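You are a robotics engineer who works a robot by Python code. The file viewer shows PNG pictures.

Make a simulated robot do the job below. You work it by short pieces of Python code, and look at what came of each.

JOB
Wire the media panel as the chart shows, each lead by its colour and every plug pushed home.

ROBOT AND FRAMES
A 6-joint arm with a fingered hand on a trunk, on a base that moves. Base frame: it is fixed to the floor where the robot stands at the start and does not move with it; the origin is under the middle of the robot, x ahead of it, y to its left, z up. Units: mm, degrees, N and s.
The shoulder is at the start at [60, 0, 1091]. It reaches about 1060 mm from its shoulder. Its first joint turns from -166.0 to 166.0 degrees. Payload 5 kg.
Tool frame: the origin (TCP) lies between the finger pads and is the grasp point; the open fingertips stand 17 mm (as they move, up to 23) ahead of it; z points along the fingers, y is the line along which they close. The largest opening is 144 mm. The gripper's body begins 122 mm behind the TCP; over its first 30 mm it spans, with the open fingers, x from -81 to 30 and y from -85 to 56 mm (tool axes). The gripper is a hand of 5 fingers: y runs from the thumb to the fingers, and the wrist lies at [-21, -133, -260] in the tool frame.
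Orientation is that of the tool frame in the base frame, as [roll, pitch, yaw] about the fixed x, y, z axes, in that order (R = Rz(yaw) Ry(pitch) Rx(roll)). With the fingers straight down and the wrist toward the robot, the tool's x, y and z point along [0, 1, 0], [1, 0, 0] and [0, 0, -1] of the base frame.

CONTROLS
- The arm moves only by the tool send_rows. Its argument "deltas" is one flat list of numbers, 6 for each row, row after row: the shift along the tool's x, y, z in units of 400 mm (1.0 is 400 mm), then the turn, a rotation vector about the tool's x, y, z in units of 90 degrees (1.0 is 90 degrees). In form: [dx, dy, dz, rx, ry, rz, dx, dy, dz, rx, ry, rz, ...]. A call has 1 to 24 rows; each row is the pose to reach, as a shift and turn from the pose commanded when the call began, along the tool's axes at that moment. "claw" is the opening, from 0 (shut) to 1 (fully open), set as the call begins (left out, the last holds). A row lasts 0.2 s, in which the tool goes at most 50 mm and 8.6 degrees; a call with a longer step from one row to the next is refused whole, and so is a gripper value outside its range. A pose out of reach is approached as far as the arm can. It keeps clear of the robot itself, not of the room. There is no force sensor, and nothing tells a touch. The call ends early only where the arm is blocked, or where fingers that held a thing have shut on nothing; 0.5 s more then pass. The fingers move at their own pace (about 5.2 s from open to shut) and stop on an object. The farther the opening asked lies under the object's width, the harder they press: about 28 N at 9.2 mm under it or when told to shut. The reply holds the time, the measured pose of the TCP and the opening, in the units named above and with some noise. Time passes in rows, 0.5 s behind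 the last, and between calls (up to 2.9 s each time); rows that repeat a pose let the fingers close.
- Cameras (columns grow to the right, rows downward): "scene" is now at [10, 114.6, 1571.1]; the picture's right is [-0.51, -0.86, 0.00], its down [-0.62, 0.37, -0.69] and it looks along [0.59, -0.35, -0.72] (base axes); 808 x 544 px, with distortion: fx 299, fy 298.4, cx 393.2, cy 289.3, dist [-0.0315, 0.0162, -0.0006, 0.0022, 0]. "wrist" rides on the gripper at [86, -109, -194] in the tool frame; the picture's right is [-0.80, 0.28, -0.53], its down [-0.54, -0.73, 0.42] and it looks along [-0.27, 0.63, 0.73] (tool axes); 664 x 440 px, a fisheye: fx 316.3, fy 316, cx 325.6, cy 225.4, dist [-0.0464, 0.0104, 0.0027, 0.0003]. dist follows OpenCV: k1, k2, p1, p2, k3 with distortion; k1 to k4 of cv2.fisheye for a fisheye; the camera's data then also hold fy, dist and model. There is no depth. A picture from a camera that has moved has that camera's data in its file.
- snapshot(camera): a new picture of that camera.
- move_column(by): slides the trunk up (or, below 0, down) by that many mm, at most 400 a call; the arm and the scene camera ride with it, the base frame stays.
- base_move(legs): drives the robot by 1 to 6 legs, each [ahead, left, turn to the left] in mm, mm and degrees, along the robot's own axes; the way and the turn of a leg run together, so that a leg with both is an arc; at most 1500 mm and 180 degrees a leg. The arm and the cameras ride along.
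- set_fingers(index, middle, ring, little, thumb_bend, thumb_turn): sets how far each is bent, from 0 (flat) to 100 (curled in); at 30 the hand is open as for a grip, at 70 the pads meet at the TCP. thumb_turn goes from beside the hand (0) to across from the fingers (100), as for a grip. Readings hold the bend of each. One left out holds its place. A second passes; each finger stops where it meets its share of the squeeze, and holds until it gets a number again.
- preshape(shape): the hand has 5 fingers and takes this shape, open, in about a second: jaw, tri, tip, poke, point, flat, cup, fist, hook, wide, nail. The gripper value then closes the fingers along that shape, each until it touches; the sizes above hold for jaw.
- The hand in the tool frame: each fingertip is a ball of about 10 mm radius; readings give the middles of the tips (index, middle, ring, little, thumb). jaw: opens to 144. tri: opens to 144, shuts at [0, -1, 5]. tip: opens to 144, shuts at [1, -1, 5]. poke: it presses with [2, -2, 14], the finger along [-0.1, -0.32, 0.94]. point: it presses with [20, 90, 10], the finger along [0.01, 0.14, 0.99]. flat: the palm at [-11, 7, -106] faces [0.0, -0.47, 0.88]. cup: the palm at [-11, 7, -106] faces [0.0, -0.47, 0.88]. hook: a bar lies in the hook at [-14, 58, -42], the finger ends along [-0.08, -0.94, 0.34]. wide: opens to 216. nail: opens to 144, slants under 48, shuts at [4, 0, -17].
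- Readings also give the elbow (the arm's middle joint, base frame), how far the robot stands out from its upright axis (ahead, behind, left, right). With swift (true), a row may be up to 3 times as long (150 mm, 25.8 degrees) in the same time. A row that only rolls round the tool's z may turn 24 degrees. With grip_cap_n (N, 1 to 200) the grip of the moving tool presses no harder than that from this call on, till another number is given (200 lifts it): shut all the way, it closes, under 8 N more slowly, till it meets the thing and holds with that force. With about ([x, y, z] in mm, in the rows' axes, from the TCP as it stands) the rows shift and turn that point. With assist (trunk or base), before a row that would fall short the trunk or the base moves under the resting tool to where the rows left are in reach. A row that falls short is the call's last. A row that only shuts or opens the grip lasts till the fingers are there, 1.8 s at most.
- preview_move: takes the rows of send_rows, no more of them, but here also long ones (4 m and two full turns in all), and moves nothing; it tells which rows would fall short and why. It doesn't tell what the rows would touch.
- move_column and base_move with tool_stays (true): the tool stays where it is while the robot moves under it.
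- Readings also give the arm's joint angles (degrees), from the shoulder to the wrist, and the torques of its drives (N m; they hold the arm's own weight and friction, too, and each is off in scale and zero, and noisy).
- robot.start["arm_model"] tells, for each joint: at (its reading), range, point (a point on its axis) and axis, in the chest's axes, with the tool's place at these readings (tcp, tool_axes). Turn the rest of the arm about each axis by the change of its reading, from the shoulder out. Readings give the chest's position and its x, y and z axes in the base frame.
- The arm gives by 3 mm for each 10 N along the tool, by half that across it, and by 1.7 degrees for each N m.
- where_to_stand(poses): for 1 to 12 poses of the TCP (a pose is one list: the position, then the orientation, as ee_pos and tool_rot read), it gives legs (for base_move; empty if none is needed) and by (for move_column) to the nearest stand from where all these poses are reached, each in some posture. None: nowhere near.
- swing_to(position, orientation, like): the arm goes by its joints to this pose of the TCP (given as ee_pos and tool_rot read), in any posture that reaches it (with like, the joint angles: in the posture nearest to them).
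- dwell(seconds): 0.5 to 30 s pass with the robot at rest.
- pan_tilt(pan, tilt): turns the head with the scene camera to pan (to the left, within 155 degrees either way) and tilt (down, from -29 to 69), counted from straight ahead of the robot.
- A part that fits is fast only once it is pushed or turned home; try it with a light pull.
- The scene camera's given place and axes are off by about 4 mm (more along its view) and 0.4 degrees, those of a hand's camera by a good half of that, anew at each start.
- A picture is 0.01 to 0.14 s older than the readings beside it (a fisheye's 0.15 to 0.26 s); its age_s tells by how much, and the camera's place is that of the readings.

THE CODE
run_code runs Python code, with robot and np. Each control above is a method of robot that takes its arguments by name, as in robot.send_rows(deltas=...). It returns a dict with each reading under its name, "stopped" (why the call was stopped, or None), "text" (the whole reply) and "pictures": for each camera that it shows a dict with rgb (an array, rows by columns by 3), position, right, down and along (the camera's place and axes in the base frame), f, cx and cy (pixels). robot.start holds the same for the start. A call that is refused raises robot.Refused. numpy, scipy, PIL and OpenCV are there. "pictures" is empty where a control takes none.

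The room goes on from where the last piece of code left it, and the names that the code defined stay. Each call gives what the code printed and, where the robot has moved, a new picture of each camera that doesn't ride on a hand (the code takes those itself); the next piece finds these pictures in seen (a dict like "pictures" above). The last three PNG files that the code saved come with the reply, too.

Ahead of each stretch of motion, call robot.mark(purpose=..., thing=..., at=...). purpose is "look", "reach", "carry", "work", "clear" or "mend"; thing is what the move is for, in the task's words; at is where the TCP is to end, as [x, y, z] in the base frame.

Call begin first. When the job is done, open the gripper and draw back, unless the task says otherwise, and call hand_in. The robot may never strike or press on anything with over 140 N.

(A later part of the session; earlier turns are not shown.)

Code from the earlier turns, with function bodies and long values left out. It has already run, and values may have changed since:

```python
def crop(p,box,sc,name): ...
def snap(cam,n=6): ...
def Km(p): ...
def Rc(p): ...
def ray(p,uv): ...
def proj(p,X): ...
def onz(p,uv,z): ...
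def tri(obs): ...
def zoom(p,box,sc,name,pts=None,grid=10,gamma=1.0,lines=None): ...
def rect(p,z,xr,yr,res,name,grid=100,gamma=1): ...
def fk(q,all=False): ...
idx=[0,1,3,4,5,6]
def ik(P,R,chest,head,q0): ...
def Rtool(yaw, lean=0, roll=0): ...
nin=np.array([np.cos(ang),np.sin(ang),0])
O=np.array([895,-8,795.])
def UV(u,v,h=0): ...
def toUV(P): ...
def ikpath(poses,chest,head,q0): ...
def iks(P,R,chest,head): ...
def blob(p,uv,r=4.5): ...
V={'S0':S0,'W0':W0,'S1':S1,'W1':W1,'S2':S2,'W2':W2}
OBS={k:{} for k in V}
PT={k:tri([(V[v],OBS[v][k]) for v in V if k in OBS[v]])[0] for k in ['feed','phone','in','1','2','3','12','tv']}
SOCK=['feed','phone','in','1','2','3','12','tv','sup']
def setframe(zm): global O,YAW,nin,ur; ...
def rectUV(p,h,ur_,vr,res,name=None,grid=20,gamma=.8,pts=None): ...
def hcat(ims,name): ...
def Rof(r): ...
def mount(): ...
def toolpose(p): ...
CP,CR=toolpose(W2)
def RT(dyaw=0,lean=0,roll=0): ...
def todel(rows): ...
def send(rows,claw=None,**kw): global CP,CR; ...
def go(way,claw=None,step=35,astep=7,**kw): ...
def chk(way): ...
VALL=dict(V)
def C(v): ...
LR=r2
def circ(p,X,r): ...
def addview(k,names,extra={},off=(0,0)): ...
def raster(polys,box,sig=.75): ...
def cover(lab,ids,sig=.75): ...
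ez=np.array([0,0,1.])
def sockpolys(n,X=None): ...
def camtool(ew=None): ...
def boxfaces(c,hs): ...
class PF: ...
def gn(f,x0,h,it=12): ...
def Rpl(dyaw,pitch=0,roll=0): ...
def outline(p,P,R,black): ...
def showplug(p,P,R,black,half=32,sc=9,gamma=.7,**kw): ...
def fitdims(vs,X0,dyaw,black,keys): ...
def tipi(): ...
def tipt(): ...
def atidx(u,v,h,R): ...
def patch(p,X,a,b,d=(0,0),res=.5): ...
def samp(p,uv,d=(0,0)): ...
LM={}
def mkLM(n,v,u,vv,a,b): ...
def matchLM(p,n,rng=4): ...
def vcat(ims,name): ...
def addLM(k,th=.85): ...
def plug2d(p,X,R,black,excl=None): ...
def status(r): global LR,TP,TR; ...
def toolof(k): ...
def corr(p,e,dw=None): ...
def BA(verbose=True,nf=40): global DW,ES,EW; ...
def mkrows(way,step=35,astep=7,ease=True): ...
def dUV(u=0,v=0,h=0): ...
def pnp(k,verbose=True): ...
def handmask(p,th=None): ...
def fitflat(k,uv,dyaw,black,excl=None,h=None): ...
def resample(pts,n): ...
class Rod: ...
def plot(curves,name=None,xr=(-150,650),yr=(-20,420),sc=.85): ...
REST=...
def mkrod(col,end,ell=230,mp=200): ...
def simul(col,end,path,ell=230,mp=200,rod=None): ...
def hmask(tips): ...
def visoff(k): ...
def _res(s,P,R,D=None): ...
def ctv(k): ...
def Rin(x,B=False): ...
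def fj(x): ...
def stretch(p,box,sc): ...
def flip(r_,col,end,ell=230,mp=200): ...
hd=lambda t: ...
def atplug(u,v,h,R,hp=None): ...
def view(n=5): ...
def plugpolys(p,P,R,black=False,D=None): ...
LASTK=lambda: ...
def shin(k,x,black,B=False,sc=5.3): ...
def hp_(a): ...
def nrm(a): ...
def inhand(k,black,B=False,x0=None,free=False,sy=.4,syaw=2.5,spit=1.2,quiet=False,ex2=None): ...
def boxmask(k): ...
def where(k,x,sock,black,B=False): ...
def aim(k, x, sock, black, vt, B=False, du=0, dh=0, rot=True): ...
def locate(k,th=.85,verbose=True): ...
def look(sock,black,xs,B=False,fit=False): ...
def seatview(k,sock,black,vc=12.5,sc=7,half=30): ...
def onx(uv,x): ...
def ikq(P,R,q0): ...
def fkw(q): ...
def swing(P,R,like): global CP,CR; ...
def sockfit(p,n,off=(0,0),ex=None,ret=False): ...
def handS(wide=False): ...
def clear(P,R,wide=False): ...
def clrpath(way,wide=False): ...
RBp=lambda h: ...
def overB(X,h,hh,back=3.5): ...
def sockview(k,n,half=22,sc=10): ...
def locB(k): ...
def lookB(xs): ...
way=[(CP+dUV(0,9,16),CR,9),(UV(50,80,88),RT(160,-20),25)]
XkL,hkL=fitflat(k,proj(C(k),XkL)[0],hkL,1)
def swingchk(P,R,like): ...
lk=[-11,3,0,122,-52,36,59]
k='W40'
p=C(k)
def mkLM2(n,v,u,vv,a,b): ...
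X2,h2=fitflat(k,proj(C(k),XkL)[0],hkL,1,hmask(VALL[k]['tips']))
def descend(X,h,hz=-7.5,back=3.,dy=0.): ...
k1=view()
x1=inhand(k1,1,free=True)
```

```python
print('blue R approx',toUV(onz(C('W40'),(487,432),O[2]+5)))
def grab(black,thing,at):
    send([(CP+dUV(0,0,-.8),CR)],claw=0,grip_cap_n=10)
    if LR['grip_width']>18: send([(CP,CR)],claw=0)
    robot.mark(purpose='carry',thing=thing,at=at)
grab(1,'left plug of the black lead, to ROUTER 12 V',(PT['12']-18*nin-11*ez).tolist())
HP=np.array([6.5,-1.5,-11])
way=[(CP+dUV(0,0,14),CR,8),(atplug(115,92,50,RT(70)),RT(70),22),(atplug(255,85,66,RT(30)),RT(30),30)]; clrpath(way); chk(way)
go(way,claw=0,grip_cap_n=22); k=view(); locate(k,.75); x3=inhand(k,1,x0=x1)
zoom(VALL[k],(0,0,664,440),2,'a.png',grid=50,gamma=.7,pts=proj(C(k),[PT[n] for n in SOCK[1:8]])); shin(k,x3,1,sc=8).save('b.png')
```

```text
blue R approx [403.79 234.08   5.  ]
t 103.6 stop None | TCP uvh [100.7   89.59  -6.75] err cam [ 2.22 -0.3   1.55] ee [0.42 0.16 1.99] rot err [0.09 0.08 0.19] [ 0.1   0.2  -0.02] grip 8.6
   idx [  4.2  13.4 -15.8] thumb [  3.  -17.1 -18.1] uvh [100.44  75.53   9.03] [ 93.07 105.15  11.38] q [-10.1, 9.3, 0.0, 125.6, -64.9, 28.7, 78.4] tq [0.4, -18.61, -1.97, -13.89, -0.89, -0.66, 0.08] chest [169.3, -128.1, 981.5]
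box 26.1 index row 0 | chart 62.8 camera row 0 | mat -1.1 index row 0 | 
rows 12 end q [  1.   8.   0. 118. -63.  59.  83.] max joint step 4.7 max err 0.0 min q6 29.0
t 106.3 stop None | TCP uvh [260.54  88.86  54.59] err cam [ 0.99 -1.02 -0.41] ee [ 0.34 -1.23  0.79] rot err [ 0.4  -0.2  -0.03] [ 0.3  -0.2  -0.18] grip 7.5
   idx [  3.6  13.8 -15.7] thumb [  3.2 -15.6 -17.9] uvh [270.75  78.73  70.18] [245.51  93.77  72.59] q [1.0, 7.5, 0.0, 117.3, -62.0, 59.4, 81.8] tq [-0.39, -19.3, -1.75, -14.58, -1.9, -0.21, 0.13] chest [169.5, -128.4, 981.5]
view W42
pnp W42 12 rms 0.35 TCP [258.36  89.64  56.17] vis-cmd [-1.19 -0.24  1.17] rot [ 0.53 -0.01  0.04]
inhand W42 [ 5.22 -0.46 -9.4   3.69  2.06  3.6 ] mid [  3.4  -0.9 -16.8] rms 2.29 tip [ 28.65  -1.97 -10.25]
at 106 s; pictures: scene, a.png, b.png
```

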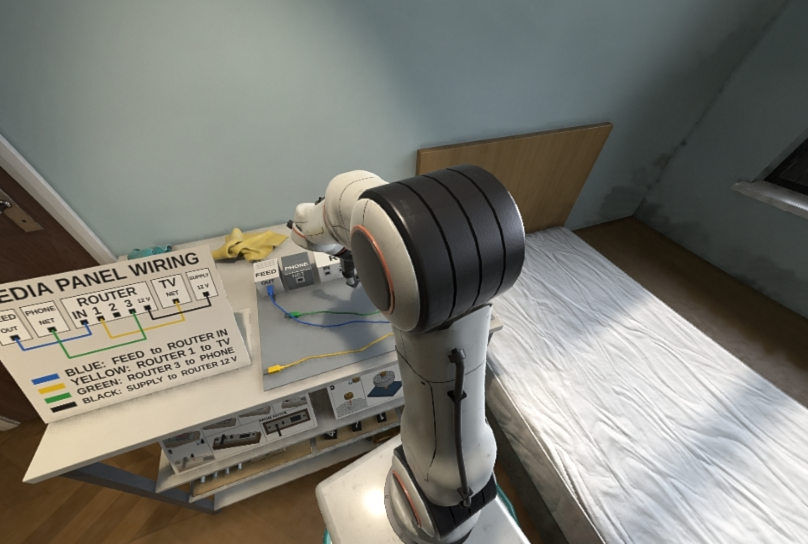

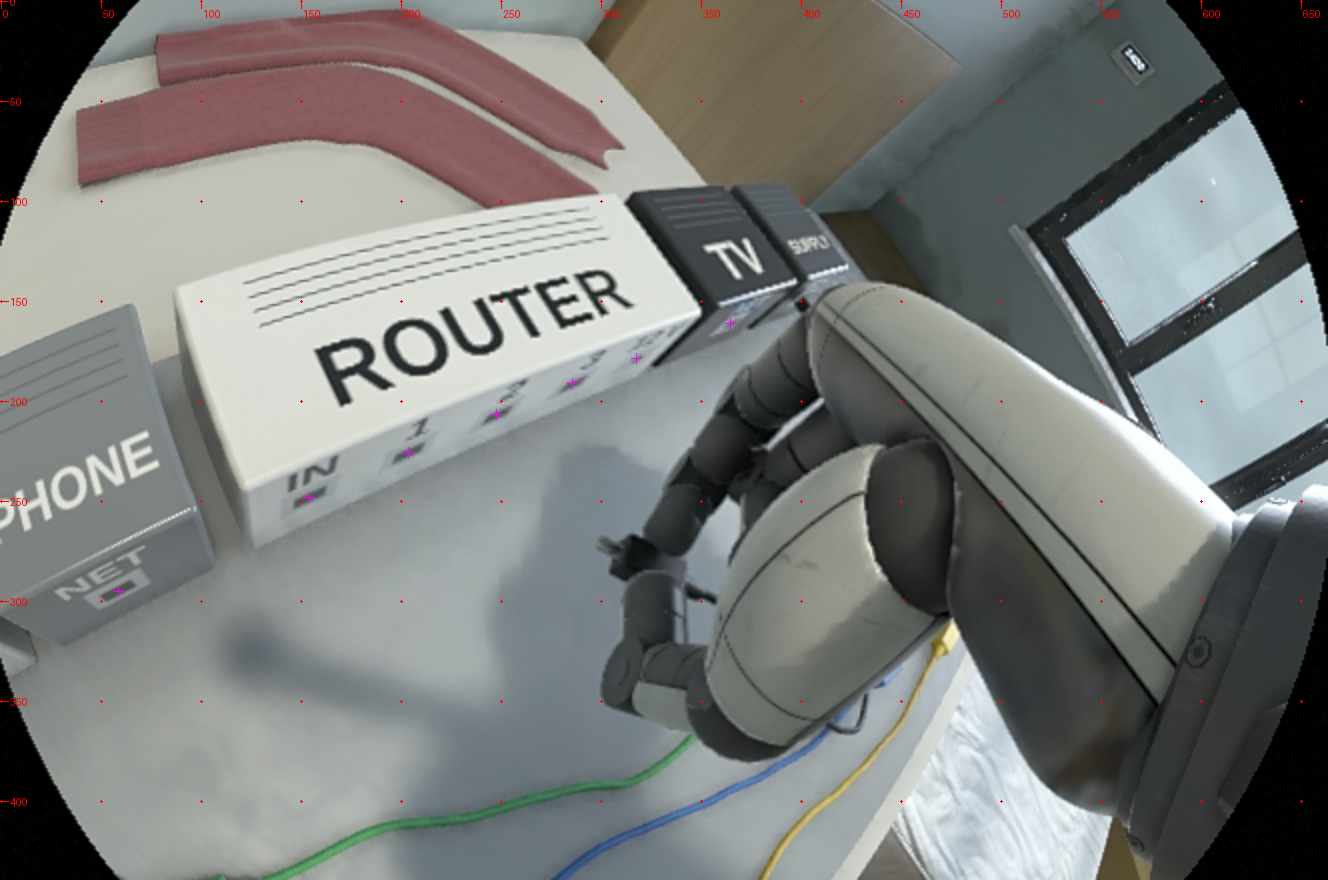

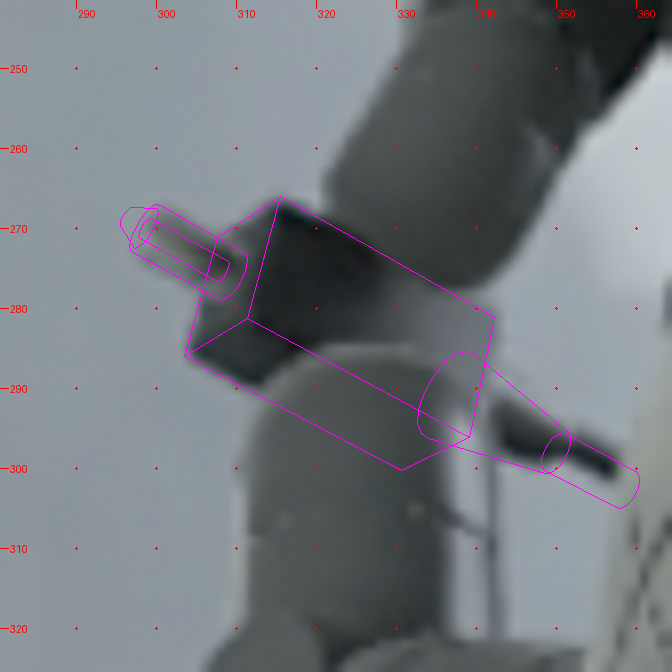

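```python
k='W42'; p=C(k)
for n in list(OBS[k]):
    if n.startswith('Lsu') or n in('Ltv1','Ltv2'): OBS[k].pop(n)
for n in ('phone','in','1','2','3'):
    uv,c=sockfit(p,n,ret=True); print(n,uv-proj(p,PT[n])[0],round(c,2))
    if c<.35: OBS[k][n]=uv
V[k]=VALL[k]; BA(); pnp(k)
for a in (('Lq1',k,193,-24,15,16),('Lq2',k,230,-24,18,16),('Lq3',k,275,-24,18,16),('Lq4',k,174,-64,14,14)): mkLM2(*a)
rectUV(C(k),64,(40,400),(-100,10),.3,'c.png')
HP=np.array([5.4,-1.2,-10.6]); us=toUV(PT['12'])[0]
go([(atplug(us-25,56,48,RT(8)),RT(8),28),(atplug(us,42,33,RT(0)),RT(0),16)])
k=view(); locate(k); x=inhand(k,1,x0=x3); where(k,x,'12',1)
hcat([zoom(VALL[k],(60,100,500,440),1.8,None,grid=50,gamma=.7,pts=proj(C(k),PT['12'])),shin(k,x,1,sc=7)],'a.png'); stretch(VALL[k],(288,255,364,315),14).save('b.png')
```

```text
phone [ 0.   -0.13] 0.09
in [0. 0.] 0.03
1 [-0.13  0.25] 0.03
2 [0.25 0.12] 0.03
3 [0.13 0.25] 0.03
W3 rms 0.19 max Lr4 0.61 [ 0.26  0.31 -0.45  0.02 -0.02  0.07]
W28 rms 0.17 max gL 0.33 [-0.05  0.38 -0.42  0.08 -0.06 -0.03]
W29 rms 0.05 max yL 0.08 [ 0.68 -0.28 -0.25 -0.06 -0.07 -0.02]
W34 rms 0.09 max gL 0.19 [-0.4  -0.38 -0.36 -0.01  0.14  0.02]
W40 rms 0.02 max phone 0.06 [-0.09 -0.59  0.21 -0.07 -0.01 -0.09]
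W42 rms 0.06 max Lr4 0.17 [-0.44  0.26  0.91  0.08 -0.11 -0.01]
EW [ 0.09  1.72 -0.67  0.08 -0.05  0.24 -0.31  0.1   0.47  0.06  0.11] [0.63 0.49 0.84 0.12 0.12 0.09 0.2  0.07 0.73 0.65 0.1 ] cost 94.38295505571777
feed [872.27 -12.47 840.24] [0.78 0.54 0.87]
in [ 842.44 -178.71  840.25] [0.55 0.37 0.87]
12 [ 811.32 -351.85  840.26] [0.46 0.37 0.87]
sup [ 779.73 -528.25  840.28] [0.51 0.58 0.87]
pitch 43.98001664727134 top 64.13973181319864 bR [499.79  31.3    4.51]
pnp W42 12 rms 0.06 TCP [258.42  89.35  55.9 ] vis-cmd [-0.9  -0.48  0.84] rot [ 0.44 -0.08 -0.02]
t 108.9 stop None | TCP uvh [345.72  45.54  23.  ] err cam [-0.29 -1.86  0.6 ] ee [-0.72  0.35  0.15] rot err [-0.01  0.15 -0.01] [0.1  0.1  0.03] grip 7.5
   idx [  3.6  13.8 -15.7] thumb [  3.2 -15.6 -17.9] uvh [359.52  41.98  38.71] [330.12  42.39  40.91] q [8.7, 24.1, 0.0, 99.9, -63.2, 75.7, 92.0] tq [-0.23, -24.91, -1.86, -14.31, -2.1, 0.2, 0.13] chest [169.8, -128.5, 981.5]
view W43
pnp W43 8 rms 0.16 TCP [346.67  47.28  22.6 ] vis-cmd [ 0.66 -0.12  0.2 ] rot [-0.03  0.19  0.11]
inhand W43 [  5.6   -1.37 -11.13   2.69  -1.02   0.24] mid [  3.4  -0.9 -16.8] rms 2.65 tip [ 29.07  -2.48 -10.71]
  rel socket: tip [-0.57 18.19  1.4 ] centre [ 0.49 41.66  1.74] yaw,pitch,roll [ 2.58 -0.83  0.21]
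at 109 s; pictures: scene, c.png, a.png, b.png
```

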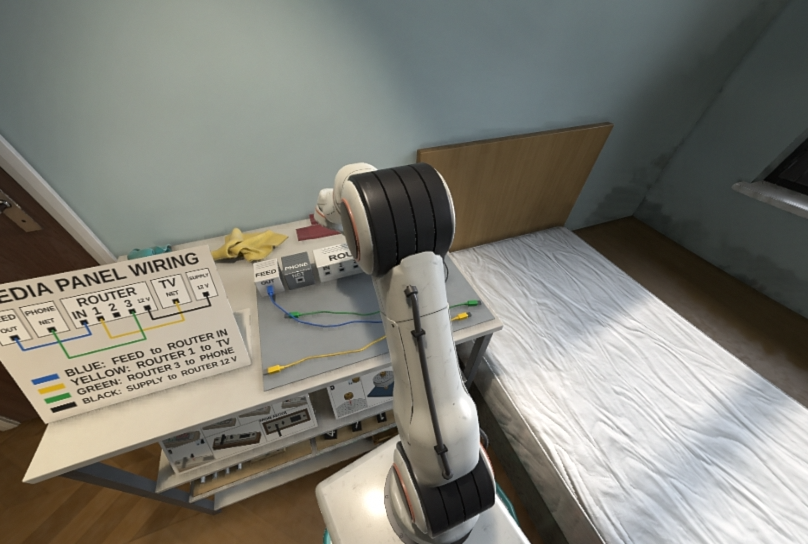

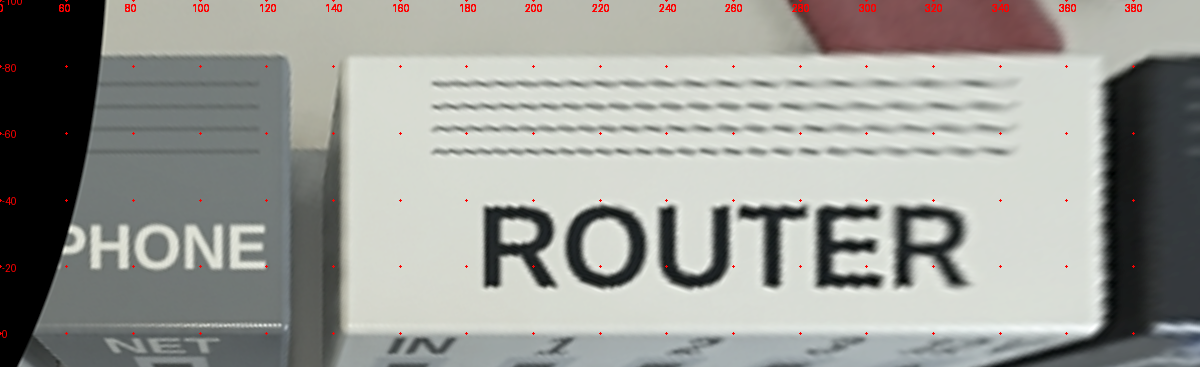

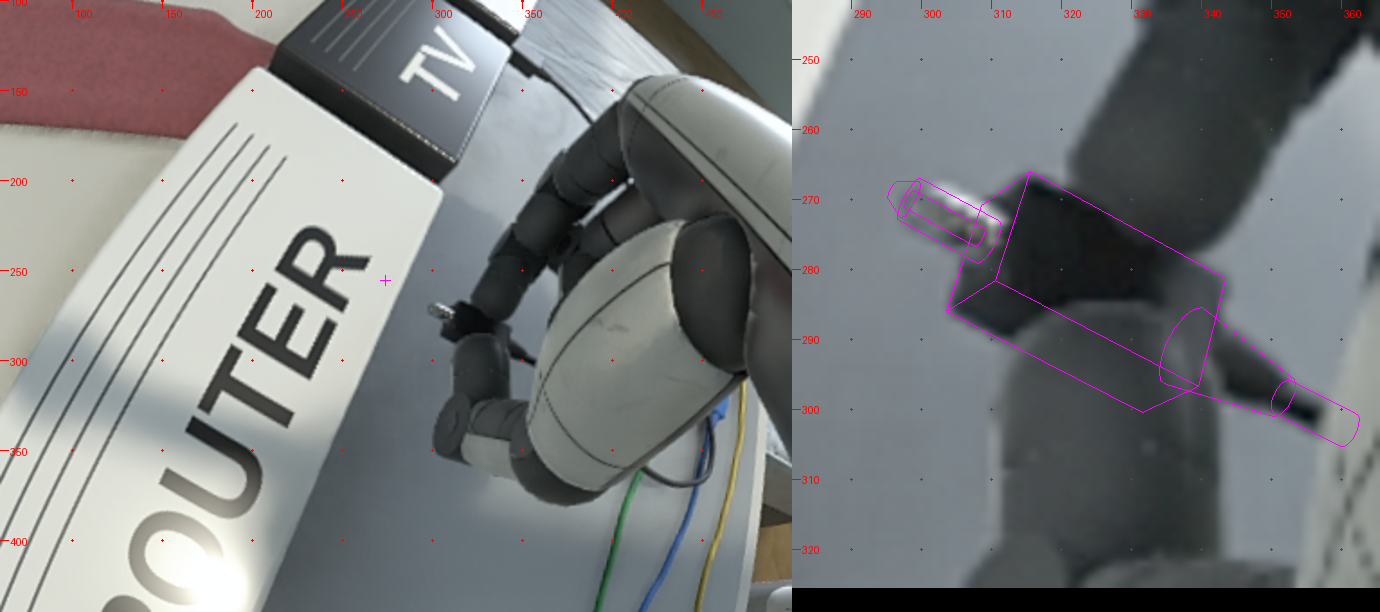

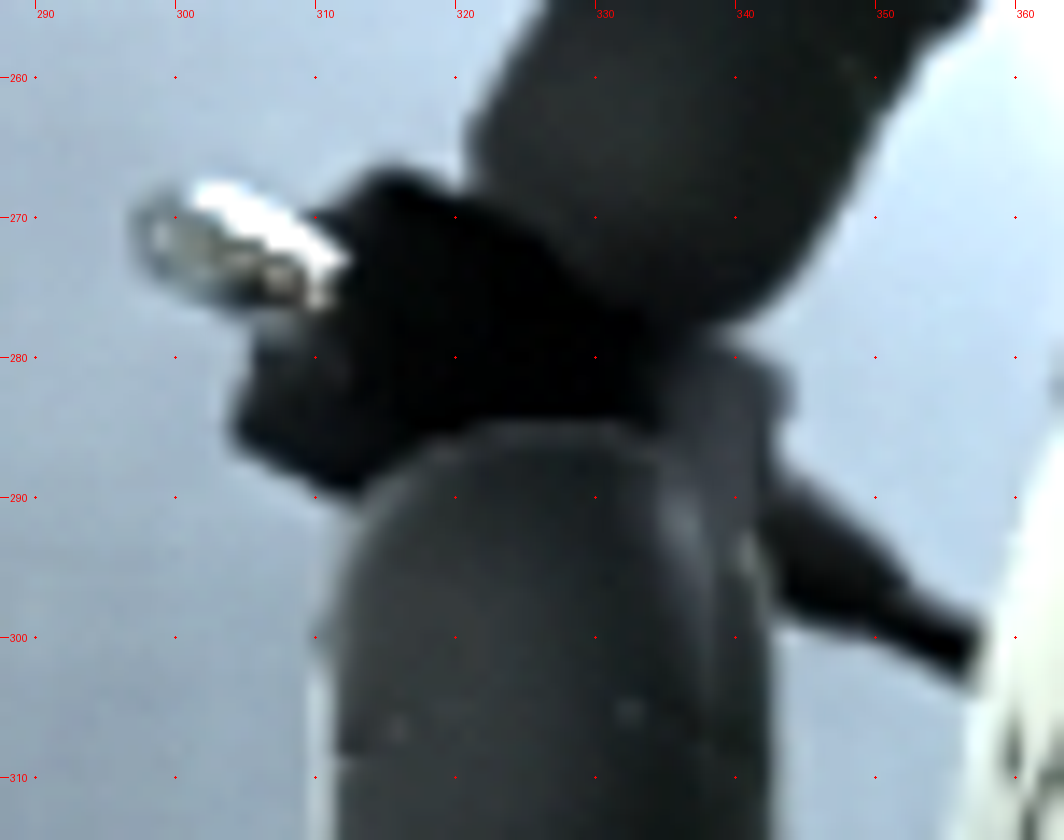

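```python
xs=np.array([5.4,-1.1,-10.4,3,0,0.])
def enter(k,xs,sock,black,thing,depth=6):
    Pa,Ra=aim(k,xs,sock,black,4); Pb,_=aim(k,xs,sock,black,-depth)
    robot.mark(purpose='work',thing=thing,at=aim(k,xs,sock,black,-12)[0].tolist())
    go([(Pa,Ra,6),(Pb,Ra,2.5)])
enter('W43',xs,'12',1,'left plug of the black lead, into ROUTER 12 V')
k,_=look('12',1,xs)
```

```text
t 110.8 stop None | TCP uvh [345.44  24.47  21.55] err cam [0.47 1.34 0.15] ee [ 0.45  1.03 -1.56] rot err [-0.05 -0.12  0.2 ] [-0.02 -0.11  0.04] grip 7.4
   idx [  3.6  13.8 -15.7] thumb [  3.2 -15.6 -17.9] uvh [359.41  21.53  37.24] [330.03  20.33  39.43] q [8.6, 28.7, 0.0, 93.0, -63.3, 80.5, 90.4] tq [-0.8, -27.85, -1.57, -15.02, -2.09, -0.78, 0.14] chest [169.6, -128.6, 981.5]
view W44
pnp W44 7 rms 0.10 TCP [345.48  25.12  21.61] vis-cmd [0.51 1.99 0.2 ] rot [-0.04 -0.18  0.28]
  rel socket: tip [-0.06 -3.96 -0.19] centre [-0.13 19.54 -0.04] yaw,pitch,roll [-0.17 -0.37 -0.01]
at 111 s; pictures: scene, a.png
```

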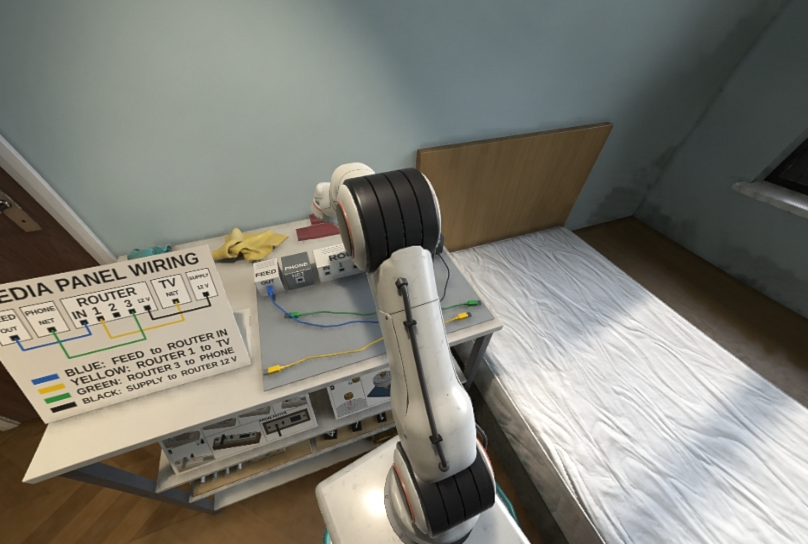

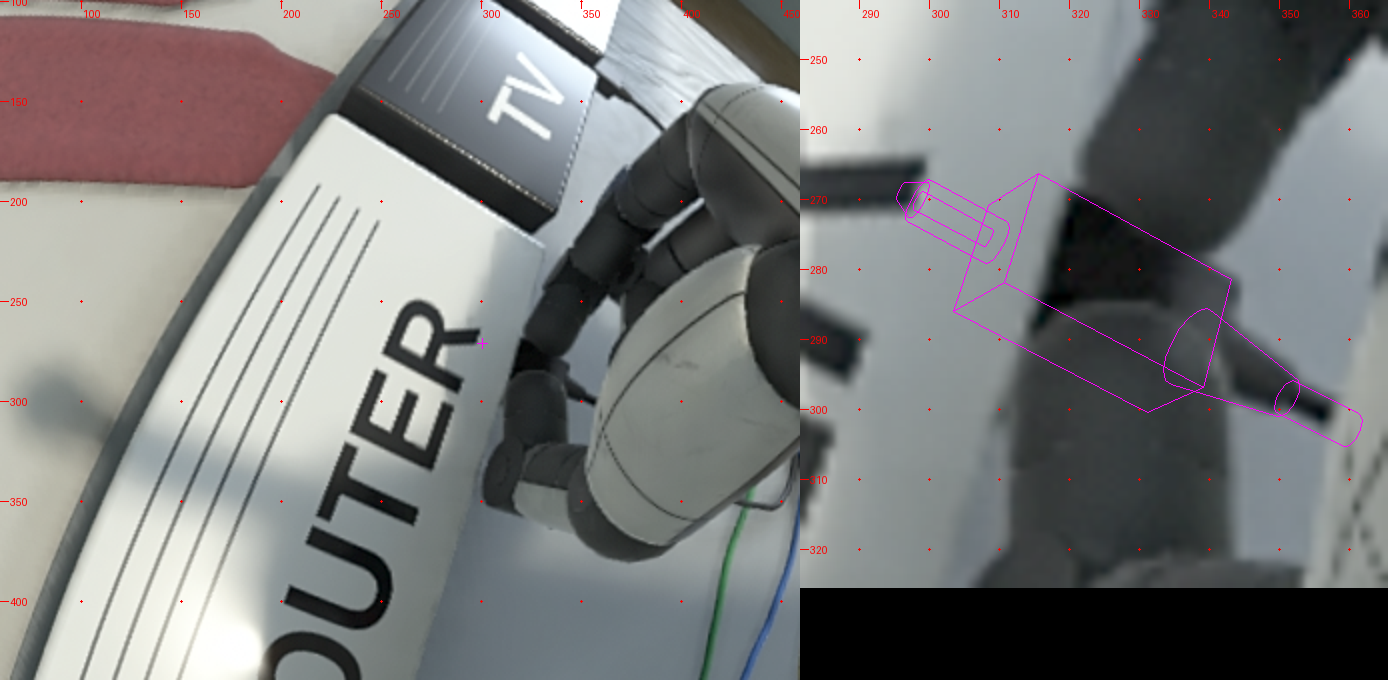

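```python
go([(CP+dUV(0,-12.5,0),CR,2.5)]); ka,_=look('12',1,xs)
P,R=toolof(ka); vc=toUV(P+R@xs[:3])[1]
if vc<13:
    go([(CP+dUV(0,7.5,0),CR,3)]); kb,_=look('12',1,xs)
    hcat([seatview(k_,'12',1,13,sc=9) for k_ in (ka,kb)],'b.png')
```

```text
t 112.4 stop None | TCP uvh [346.    15.45  21.42] err cam [1.03 4.82 0.01] ee [1.11 5.28 0.04] rot err [ 0.   -0.16  0.49] [-0.12 -0.21  0.23] grip 7.4
   idx [  4.4  14.5 -14.8] thumb [  1.1 -15.3 -17.9] uvh [360.75  11.82  36.19] [330.81  13.34  39.32] q [8.7, 30.2, 0.0, 90.6, -63.3, 81.3, 89.7] tq [-2.86, -29.14, -2.08, -19.14, -2.58, -2.95, 0.55] chest [169.0, -128.5, 981.5]
view W45
pnp W45 6 rms 0.07 TCP [345.92  15.88  21.4 ] vis-cmd [ 0.96  5.25 -0.01] rot [ 0.07 -0.25  0.53]
  rel socket: tip [  0.53 -13.21  -0.43] centre [ 0.36 10.29 -0.25] yaw,pitch,roll [-0.42 -0.44  0.11]
t 113.6 stop None | TCP uvh [344.89  16.42  21.39] err cam [-0.08 -1.71 -0.01] ee [-0.21 -1.07 -0.06] rot err [ 0.07 -0.04  0.03] [ 0.08 -0.01  0.04] grip 7.1
   idx [  4.4  14.5 -14.8] thumb [  2.1 -16.2 -17.4] uvh [359.62  12.71  36.15] [328.85  13.42  38.81] q [8.6, 29.6, 0.0, 91.5, -63.2, 80.7, 90.0] tq [0.38, -26.9, -1.8, -13.46, -1.78, 0.7, -0.02] chest [170.6, -127.6, 981.1]
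view W46
pnp W46 7 rms 0.10 TCP [345.11  16.9   21.64] vis-cmd [ 0.14 -1.22  0.23] rot [0.05 0.07 0.19]
  rel socket: tip [ -0.46 -12.13  -0.03] centre [-0.49 11.37  0.02] yaw,pitch,roll [-0.08 -0.12  0.07]
at 114 s; pictures: scene, a.png, b.png
```

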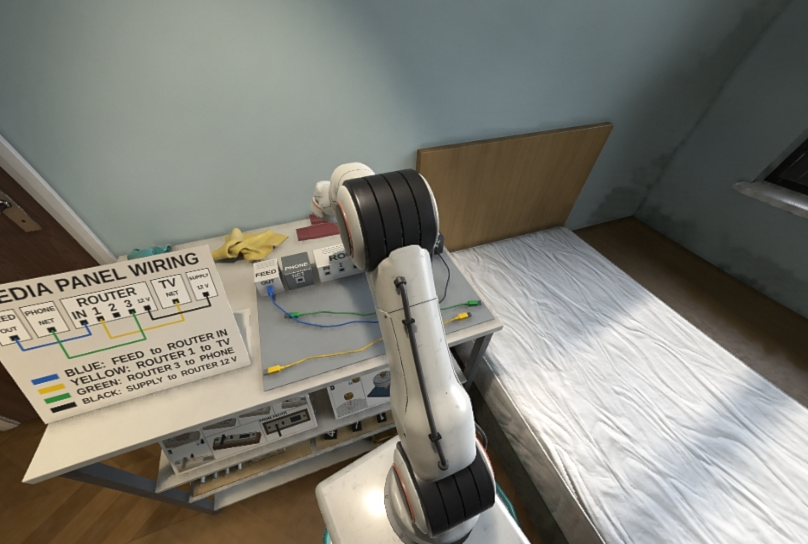

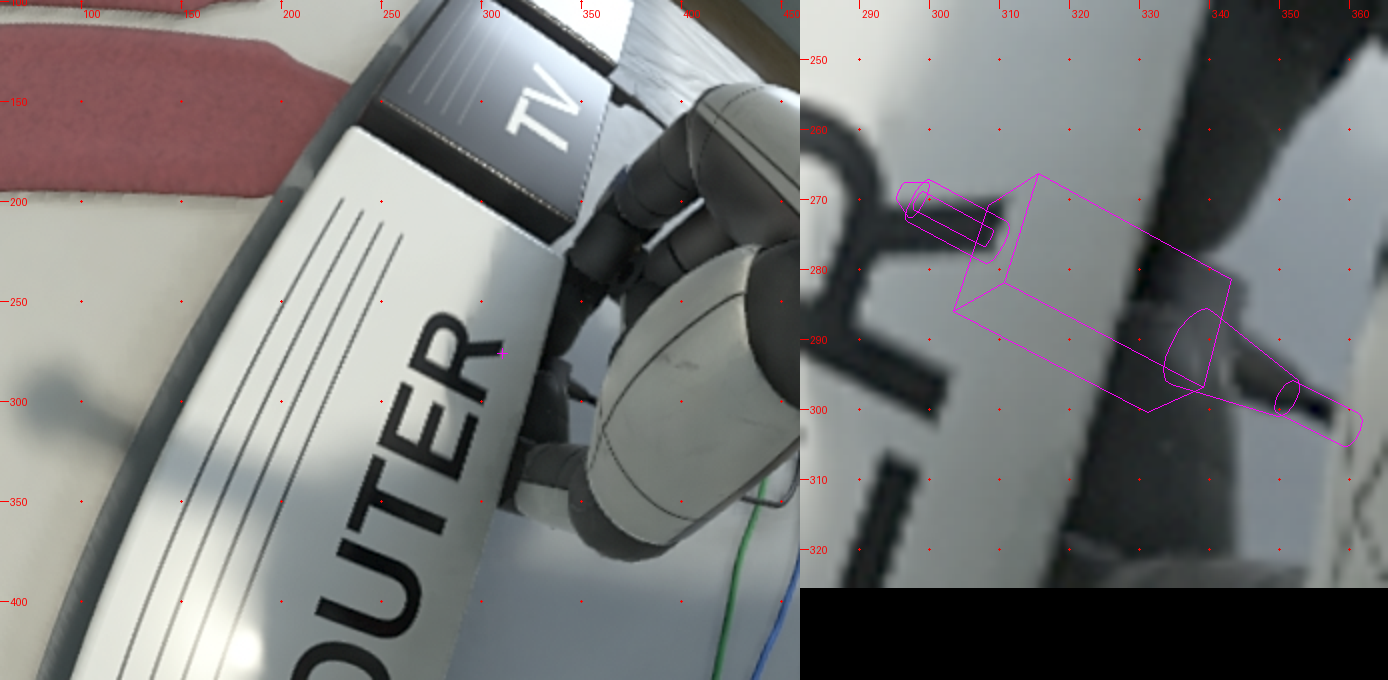

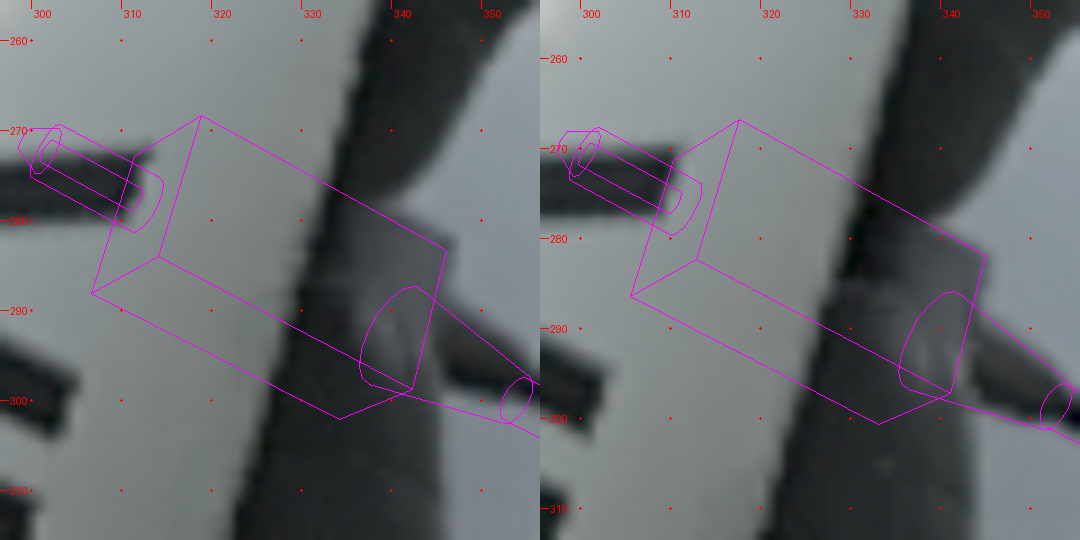

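```python
robot.mark(purpose='clear',thing='left plug of the black lead',at=(CP+dUV(0,8,30)).tolist())
send([(CP,CR)],claw=.15)
robot.mark(purpose='reach',thing='right plug of the blue lead',at=UV(398,235,-7).tolist())
way=[(CP+dUV(0,7,18),CR,10),(UV(365,120,80),RT(-40),30),(UV(385,238,58),RT(-100),30)]; chk(way); clrpath(way); go(way)
k=view(); locate(k)
zoom(VALL[k],(0,0,664,440),2,'a.png',grid=50,gamma=.7)
rectUV(C(k),4,(200,600),(0,330),.33,'b.png',grid=20)
```

```text
t 115.1 stop None | TCP uvh [345.32  18.8   21.14] err cam [ 0.35  0.68 -0.27] ee [ 1.58 -0.17  1.34] rot err [-0.08 -0.2   0.09] [-0.02 -0.11  0.04] grip 22.7
   idx [  2.7  21.9 -16. ] thumb [  3.3 -22.  -17.6] uvh [367.31  17.14  37.15] [323.5   14.24  38.69] q [8.6, 29.5, 0.0, 91.6, -63.3, 80.8, 89.9] tq [0.32, -26.66, -1.86, -14.54, -2.11, 0.11, 0.05] chest [170.2, -127.5, 981.2]
rows 18 end q [ 28.  20.   0. 100. -45. 119. 133.] max joint step 5.9 max err 0.0 min q6 81.0
box 1.1 thumb row 0 | chart 244.3 wrist row 0 | mat 31.2 index row 0 | 
t 119.1 stop None | TCP uvh [384.88 238.43  58.61] err cam [-0.12  0.43  0.61] ee [-0.2   1.08 -0.15] rot err [-0.3   0.06  0.14] [-0.3   0.1   0.03] grip 22.6
   idx [  2.7  21.9 -16. ] thumb [  3.3 -22.  -17.6] uvh [383.68 260.38  74.73] [392.   217.26  76.1 ] q [27.6, 20.3, 0.0, 99.9, -45.1, 119.5, 133.1] tq [0.36, -20.99, -1.91, -11.9, -0.41, 1.65, -0.03] chest [169.3, -127.8, 980.2]
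view W47
pnp W47 0 rms 0.00 TCP [384.22 238.28  58.22] vis-cmd [-0.78  0.28  0.22] rot [-0.3   0.06  0.14]
at 119 s; pictures: scene, a.png, b.png
```

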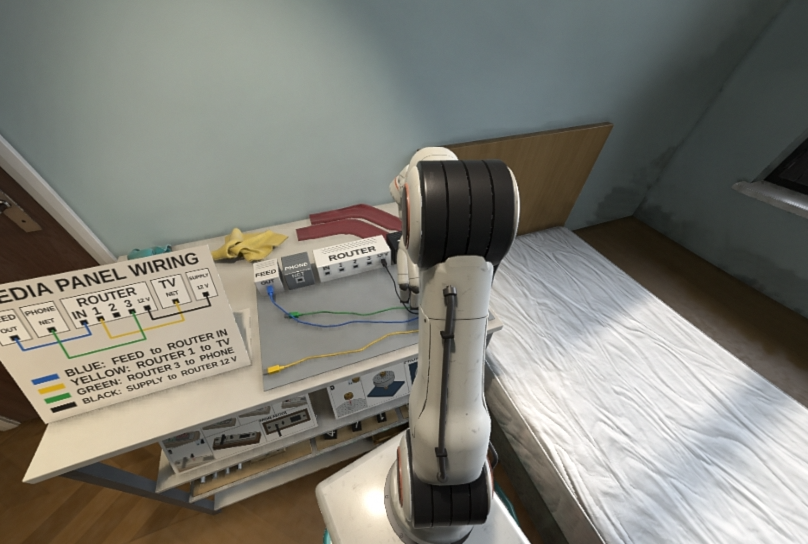

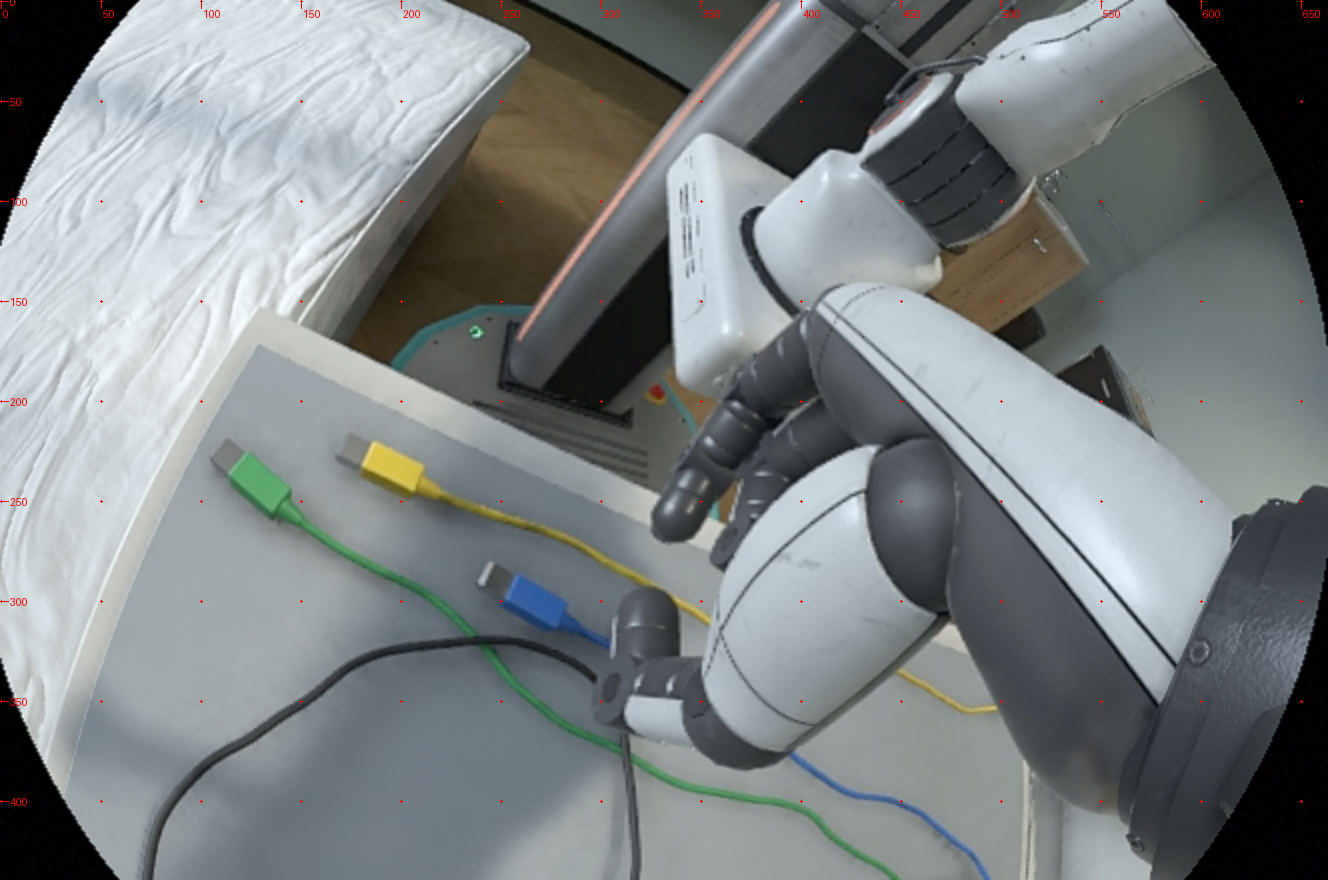

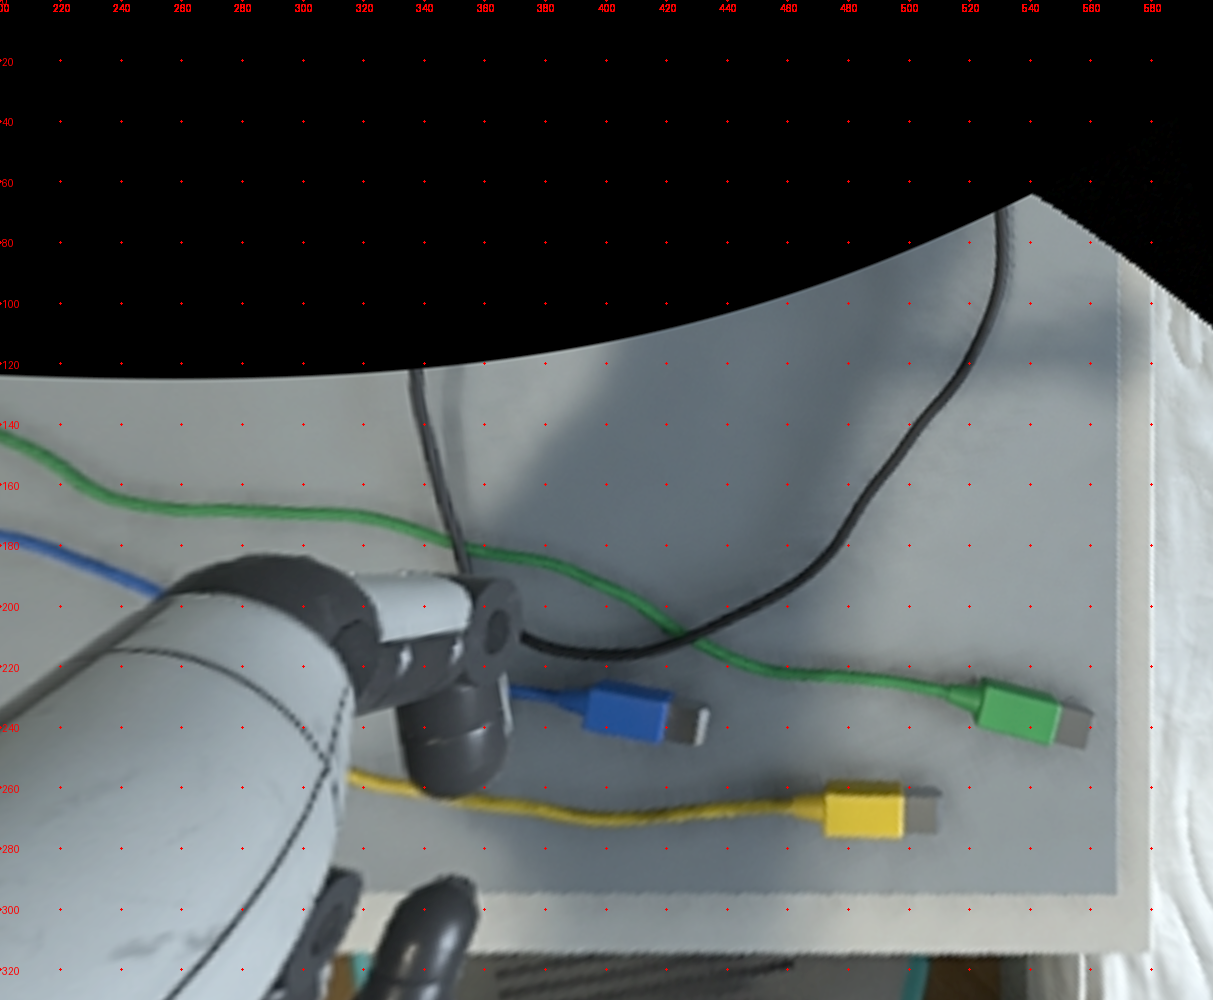

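```python
k='W47'; OBS[k]={'yR':plug2d(C(k),PT['yR'],Rpl(-91),0)}; pnp(k)
X2,h2=fitflat(k,(268,301),-97,0); XgR,hgR=fitflat(k,(130,242),-104,0)
Rg=RT(h2); off=visoff(k)*[1,1,0]
def st(back,hz,dy=2.5):
    t=X2-Rg@np.array([3+3+back,-dy,0])-off; t[2]=O[2]+hz; return t
go([(st(50,14),Rg,22),(st(48,-4.5),Rg,9),(st(38,-5.5),Rg,9),(st(3,-6,2),Rg,10),(st(0,-7.5,1.5),Rg,5)])
k1=view(); x1=inhand(k1,0,free=True)
hcat([zoom(VALL[k1],(160,140,460,440),2,None,grid=50,gamma=.7),shin(k1,x1,0,sc=7)],'a.png')
```

```text
pnp W47 1 rms 0.02 TCP [383.89 239.21  58.74] vis-cmd [-1.11  1.21  0.74] rot [-0.42  0.04  0.15]
plug at [407.55 235.29   4.51] heading -100.1 rms 0.94
plug at [534.89 235.19   4.51] heading -104.5 rms 1.31
t 121.8 stop None | TCP uvh [401.8  234.26  -6.36] err cam [-0.69 -0.24  1.14] ee [0.19 0.04 1.35] rot err [ 0.09 -0.06 -0.05] [ 0.1  -0.   -0.18] grip 22.6
   idx [  2.7  21.9 -16. ] thumb [  1.6 -21.5 -17.7] uvh [400.65 256.33   9.6 ] [407.15 213.41  11.37] q [29.3, 26.2, 0.0, 101.2, -40.0, 108.1, 138.2] tq [0.81, -21.8, -1.62, -10.23, -0.62, 1.19, 0.14] chest [169.2, -127.6, 980.2]
view W48
inhand W48 [  5.4   -0.96 -10.73   0.05  -0.05  -0.2 ] mid [  2.15   0.2  -16.85] rms 0.98 tip [ 31.3   -0.99 -10.7 ]
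at 122 s; pictures: scene, a.png
```

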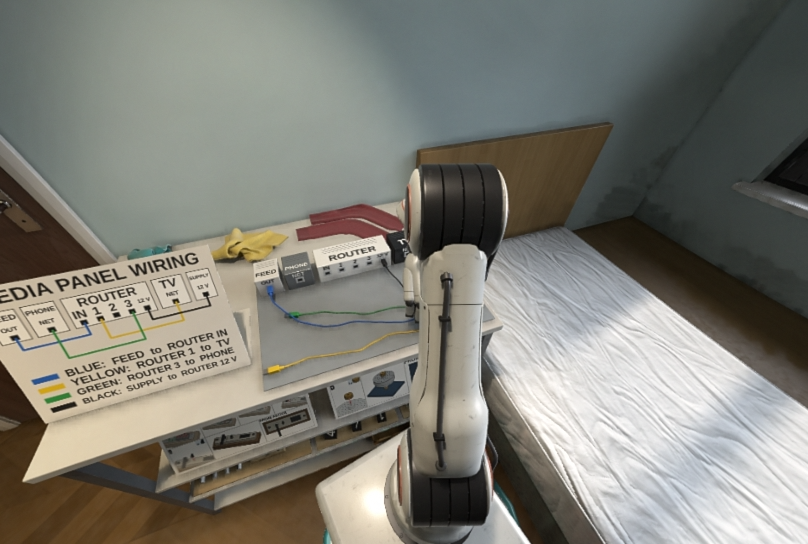

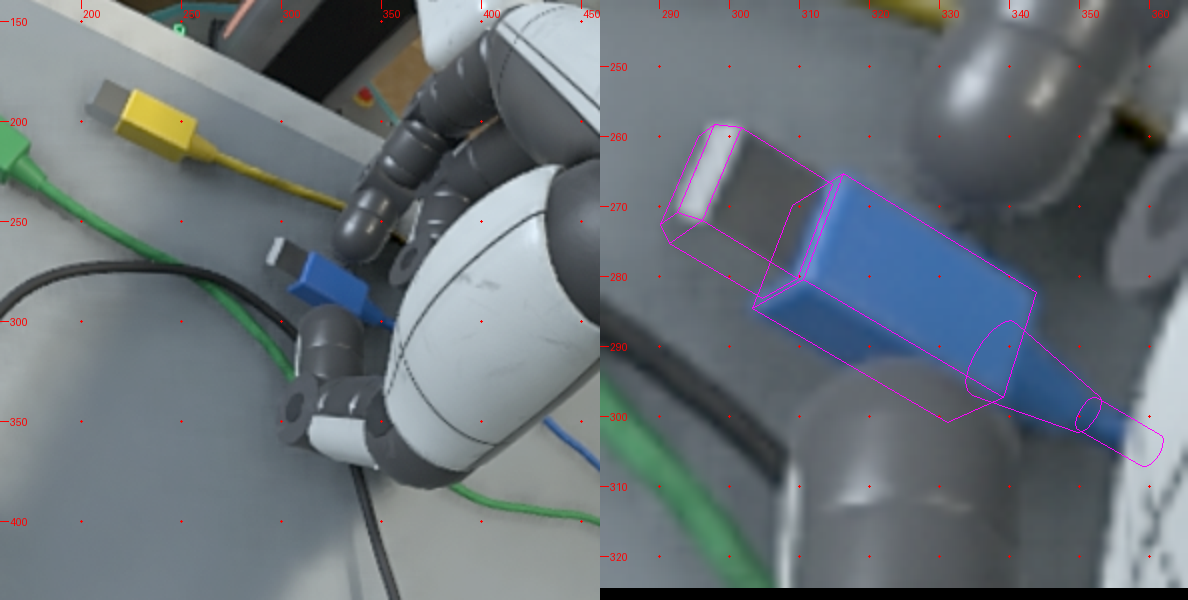

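```python
cur=[(0,14),(0,39),(15,85),(45,125),(80,155),(150,172),(205,178),(290,212),(383,231),(408,235)][::-1]
ims=[]
for ell in (150,220):
    r_=Rod(REST['blue'][::-1],ell,200,cur); far=r_.X[-2:].copy(); cs=[(np.array(REST['green']),'green'),(np.array(REST['yellow']),'orange')]
    for u,v,d in ((370,200,10),(300,140,25),(225,90,35),(168,45,30),(168,14,0)):
        X=r_.move(u,v,d,lift=6,far=far); cs.append((X,'blue')); print(ell,u,v,'max v',X[:,1].max().round())
    ims.append(plot(cs))
hcat(ims,'c.png')
send([(CP+dUV(0,0,-.8)-1.3*CR[:,0],CR),(CP+dUV(0,0,-.8)-1.3*CR[:,0],CR)],claw=0,grip_cap_n=10)
robot.mark(purpose='carry',thing='right plug of the blue lead, to ROUTER IN',at=(PT['in']-18*nin-11*ez).tolist())
HP=np.array([6.5,-1.2,-11]); assert LR['grip_width']<18
way=[(CP+dUV(0,0,14),CR,8),(atplug(385,220,55,RT(-95)),RT(-95),22),(atplug(300,145,80,RT(-65)),RT(-65),30),(atplug(220,88,66,RT(-28)),RT(-28),30),(atplug(169,45,34,RT(0)),RT(0),22)]; clrpath(way); chk(way)
go(way,claw=0,grip_cap_n=22); k=view(); locate(k,.8); x=inhand(k,0,x0=x1); where(k,x,'in',0)
zoom(VALL[k],(0,0,664,440),2,'a.png',grid=50,gamma=.7,pts=proj(C(k),[PT[n] for n in OBS[k]])); shin(k,x,0,sc=9).save('b.png')
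```

```text
150 370 200 max v 222.0
150 300 140 max v 234.0
150 225 90 max v 241.0
150 168 45 max v 233.0
150 168 14 max v 221.0
220 370 200 max v 221.0
220 300 140 max v 232.0
220 225 90 max v 238.0
220 168 45 max v 231.0
220 168 14 max v 220.0
t 122.7 stop None | TCP uvh [402.45 231.96  -6.1 ] err cam [ 1.24 -2.32  2.2 ] ee [ 1.77 -0.29  1.95] rot err [ 0.3   0.04 -0.04] [ 0.3  -0.   -0.18] grip 8.8
   idx [  5.2  12.3 -14.8] thumb [  2.3 -19.9 -16.9] uvh [405.4  245.05   8.64] [408.17 212.85  10.9 ] q [29.3, 26.2, 0.0, 101.2, -40.0, 108.1, 138.2] tq [0.42, -20.4, -1.51, -8.56, -0.3, 1.76, 0.02] chest [169.3, -127.8, 980.2]
box 35.4 index row 19 | chart 69.3 wrist row 19 | mat -0.9 index row 0 | 
rows 20 end q [ -9.  28.   0.  93. -62.  90.  97.] max joint step 4.9 max err 0.0 min q6 90.0
t 127.3 stop None | TCP uvh [169.85  51.3   23.87] err cam [-0.35 -0.2   0.87] ee [-1.93 -0.54 -0.15] rot err [-0.17  0.04  0.2 ] [-0.1   0.2   0.13] grip 6.7
   idx [  4.9  11.6 -14.6] thumb [  3.3 -16.6 -18. ] uvh [181.42  46.45  38.51] [153.21  47.95  41.83] q [-9.3, 28.1, 0.0, 93.4, -62.6, 90.3, 97.5] tq [0.08, -26.06, -2.35, -13.29, -2.03, 0.27, 0.12] chest [172.2, -128.3, 981.1]
view W49
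pnp W49 9 rms 0.08 TCP [169.48  51.85  23.08] vis-cmd [-0.72  0.35  0.08] rot [-0.03 -0.11  0.23]
inhand W49 [  5.5   -2.57 -11.14   1.21   0.8    1.21] mid [  4.1  -2.5 -16.3] rms 1.02 tip [ 31.39  -3.11 -11.51]
  rel socket: tip [-2.4  20.42  2.52] centre [-1.96 46.32  2.21] yaw,pitch,roll [0.97 0.69 1.18]
at 127 s; pictures: scene, c.png, a.png, b.png
```

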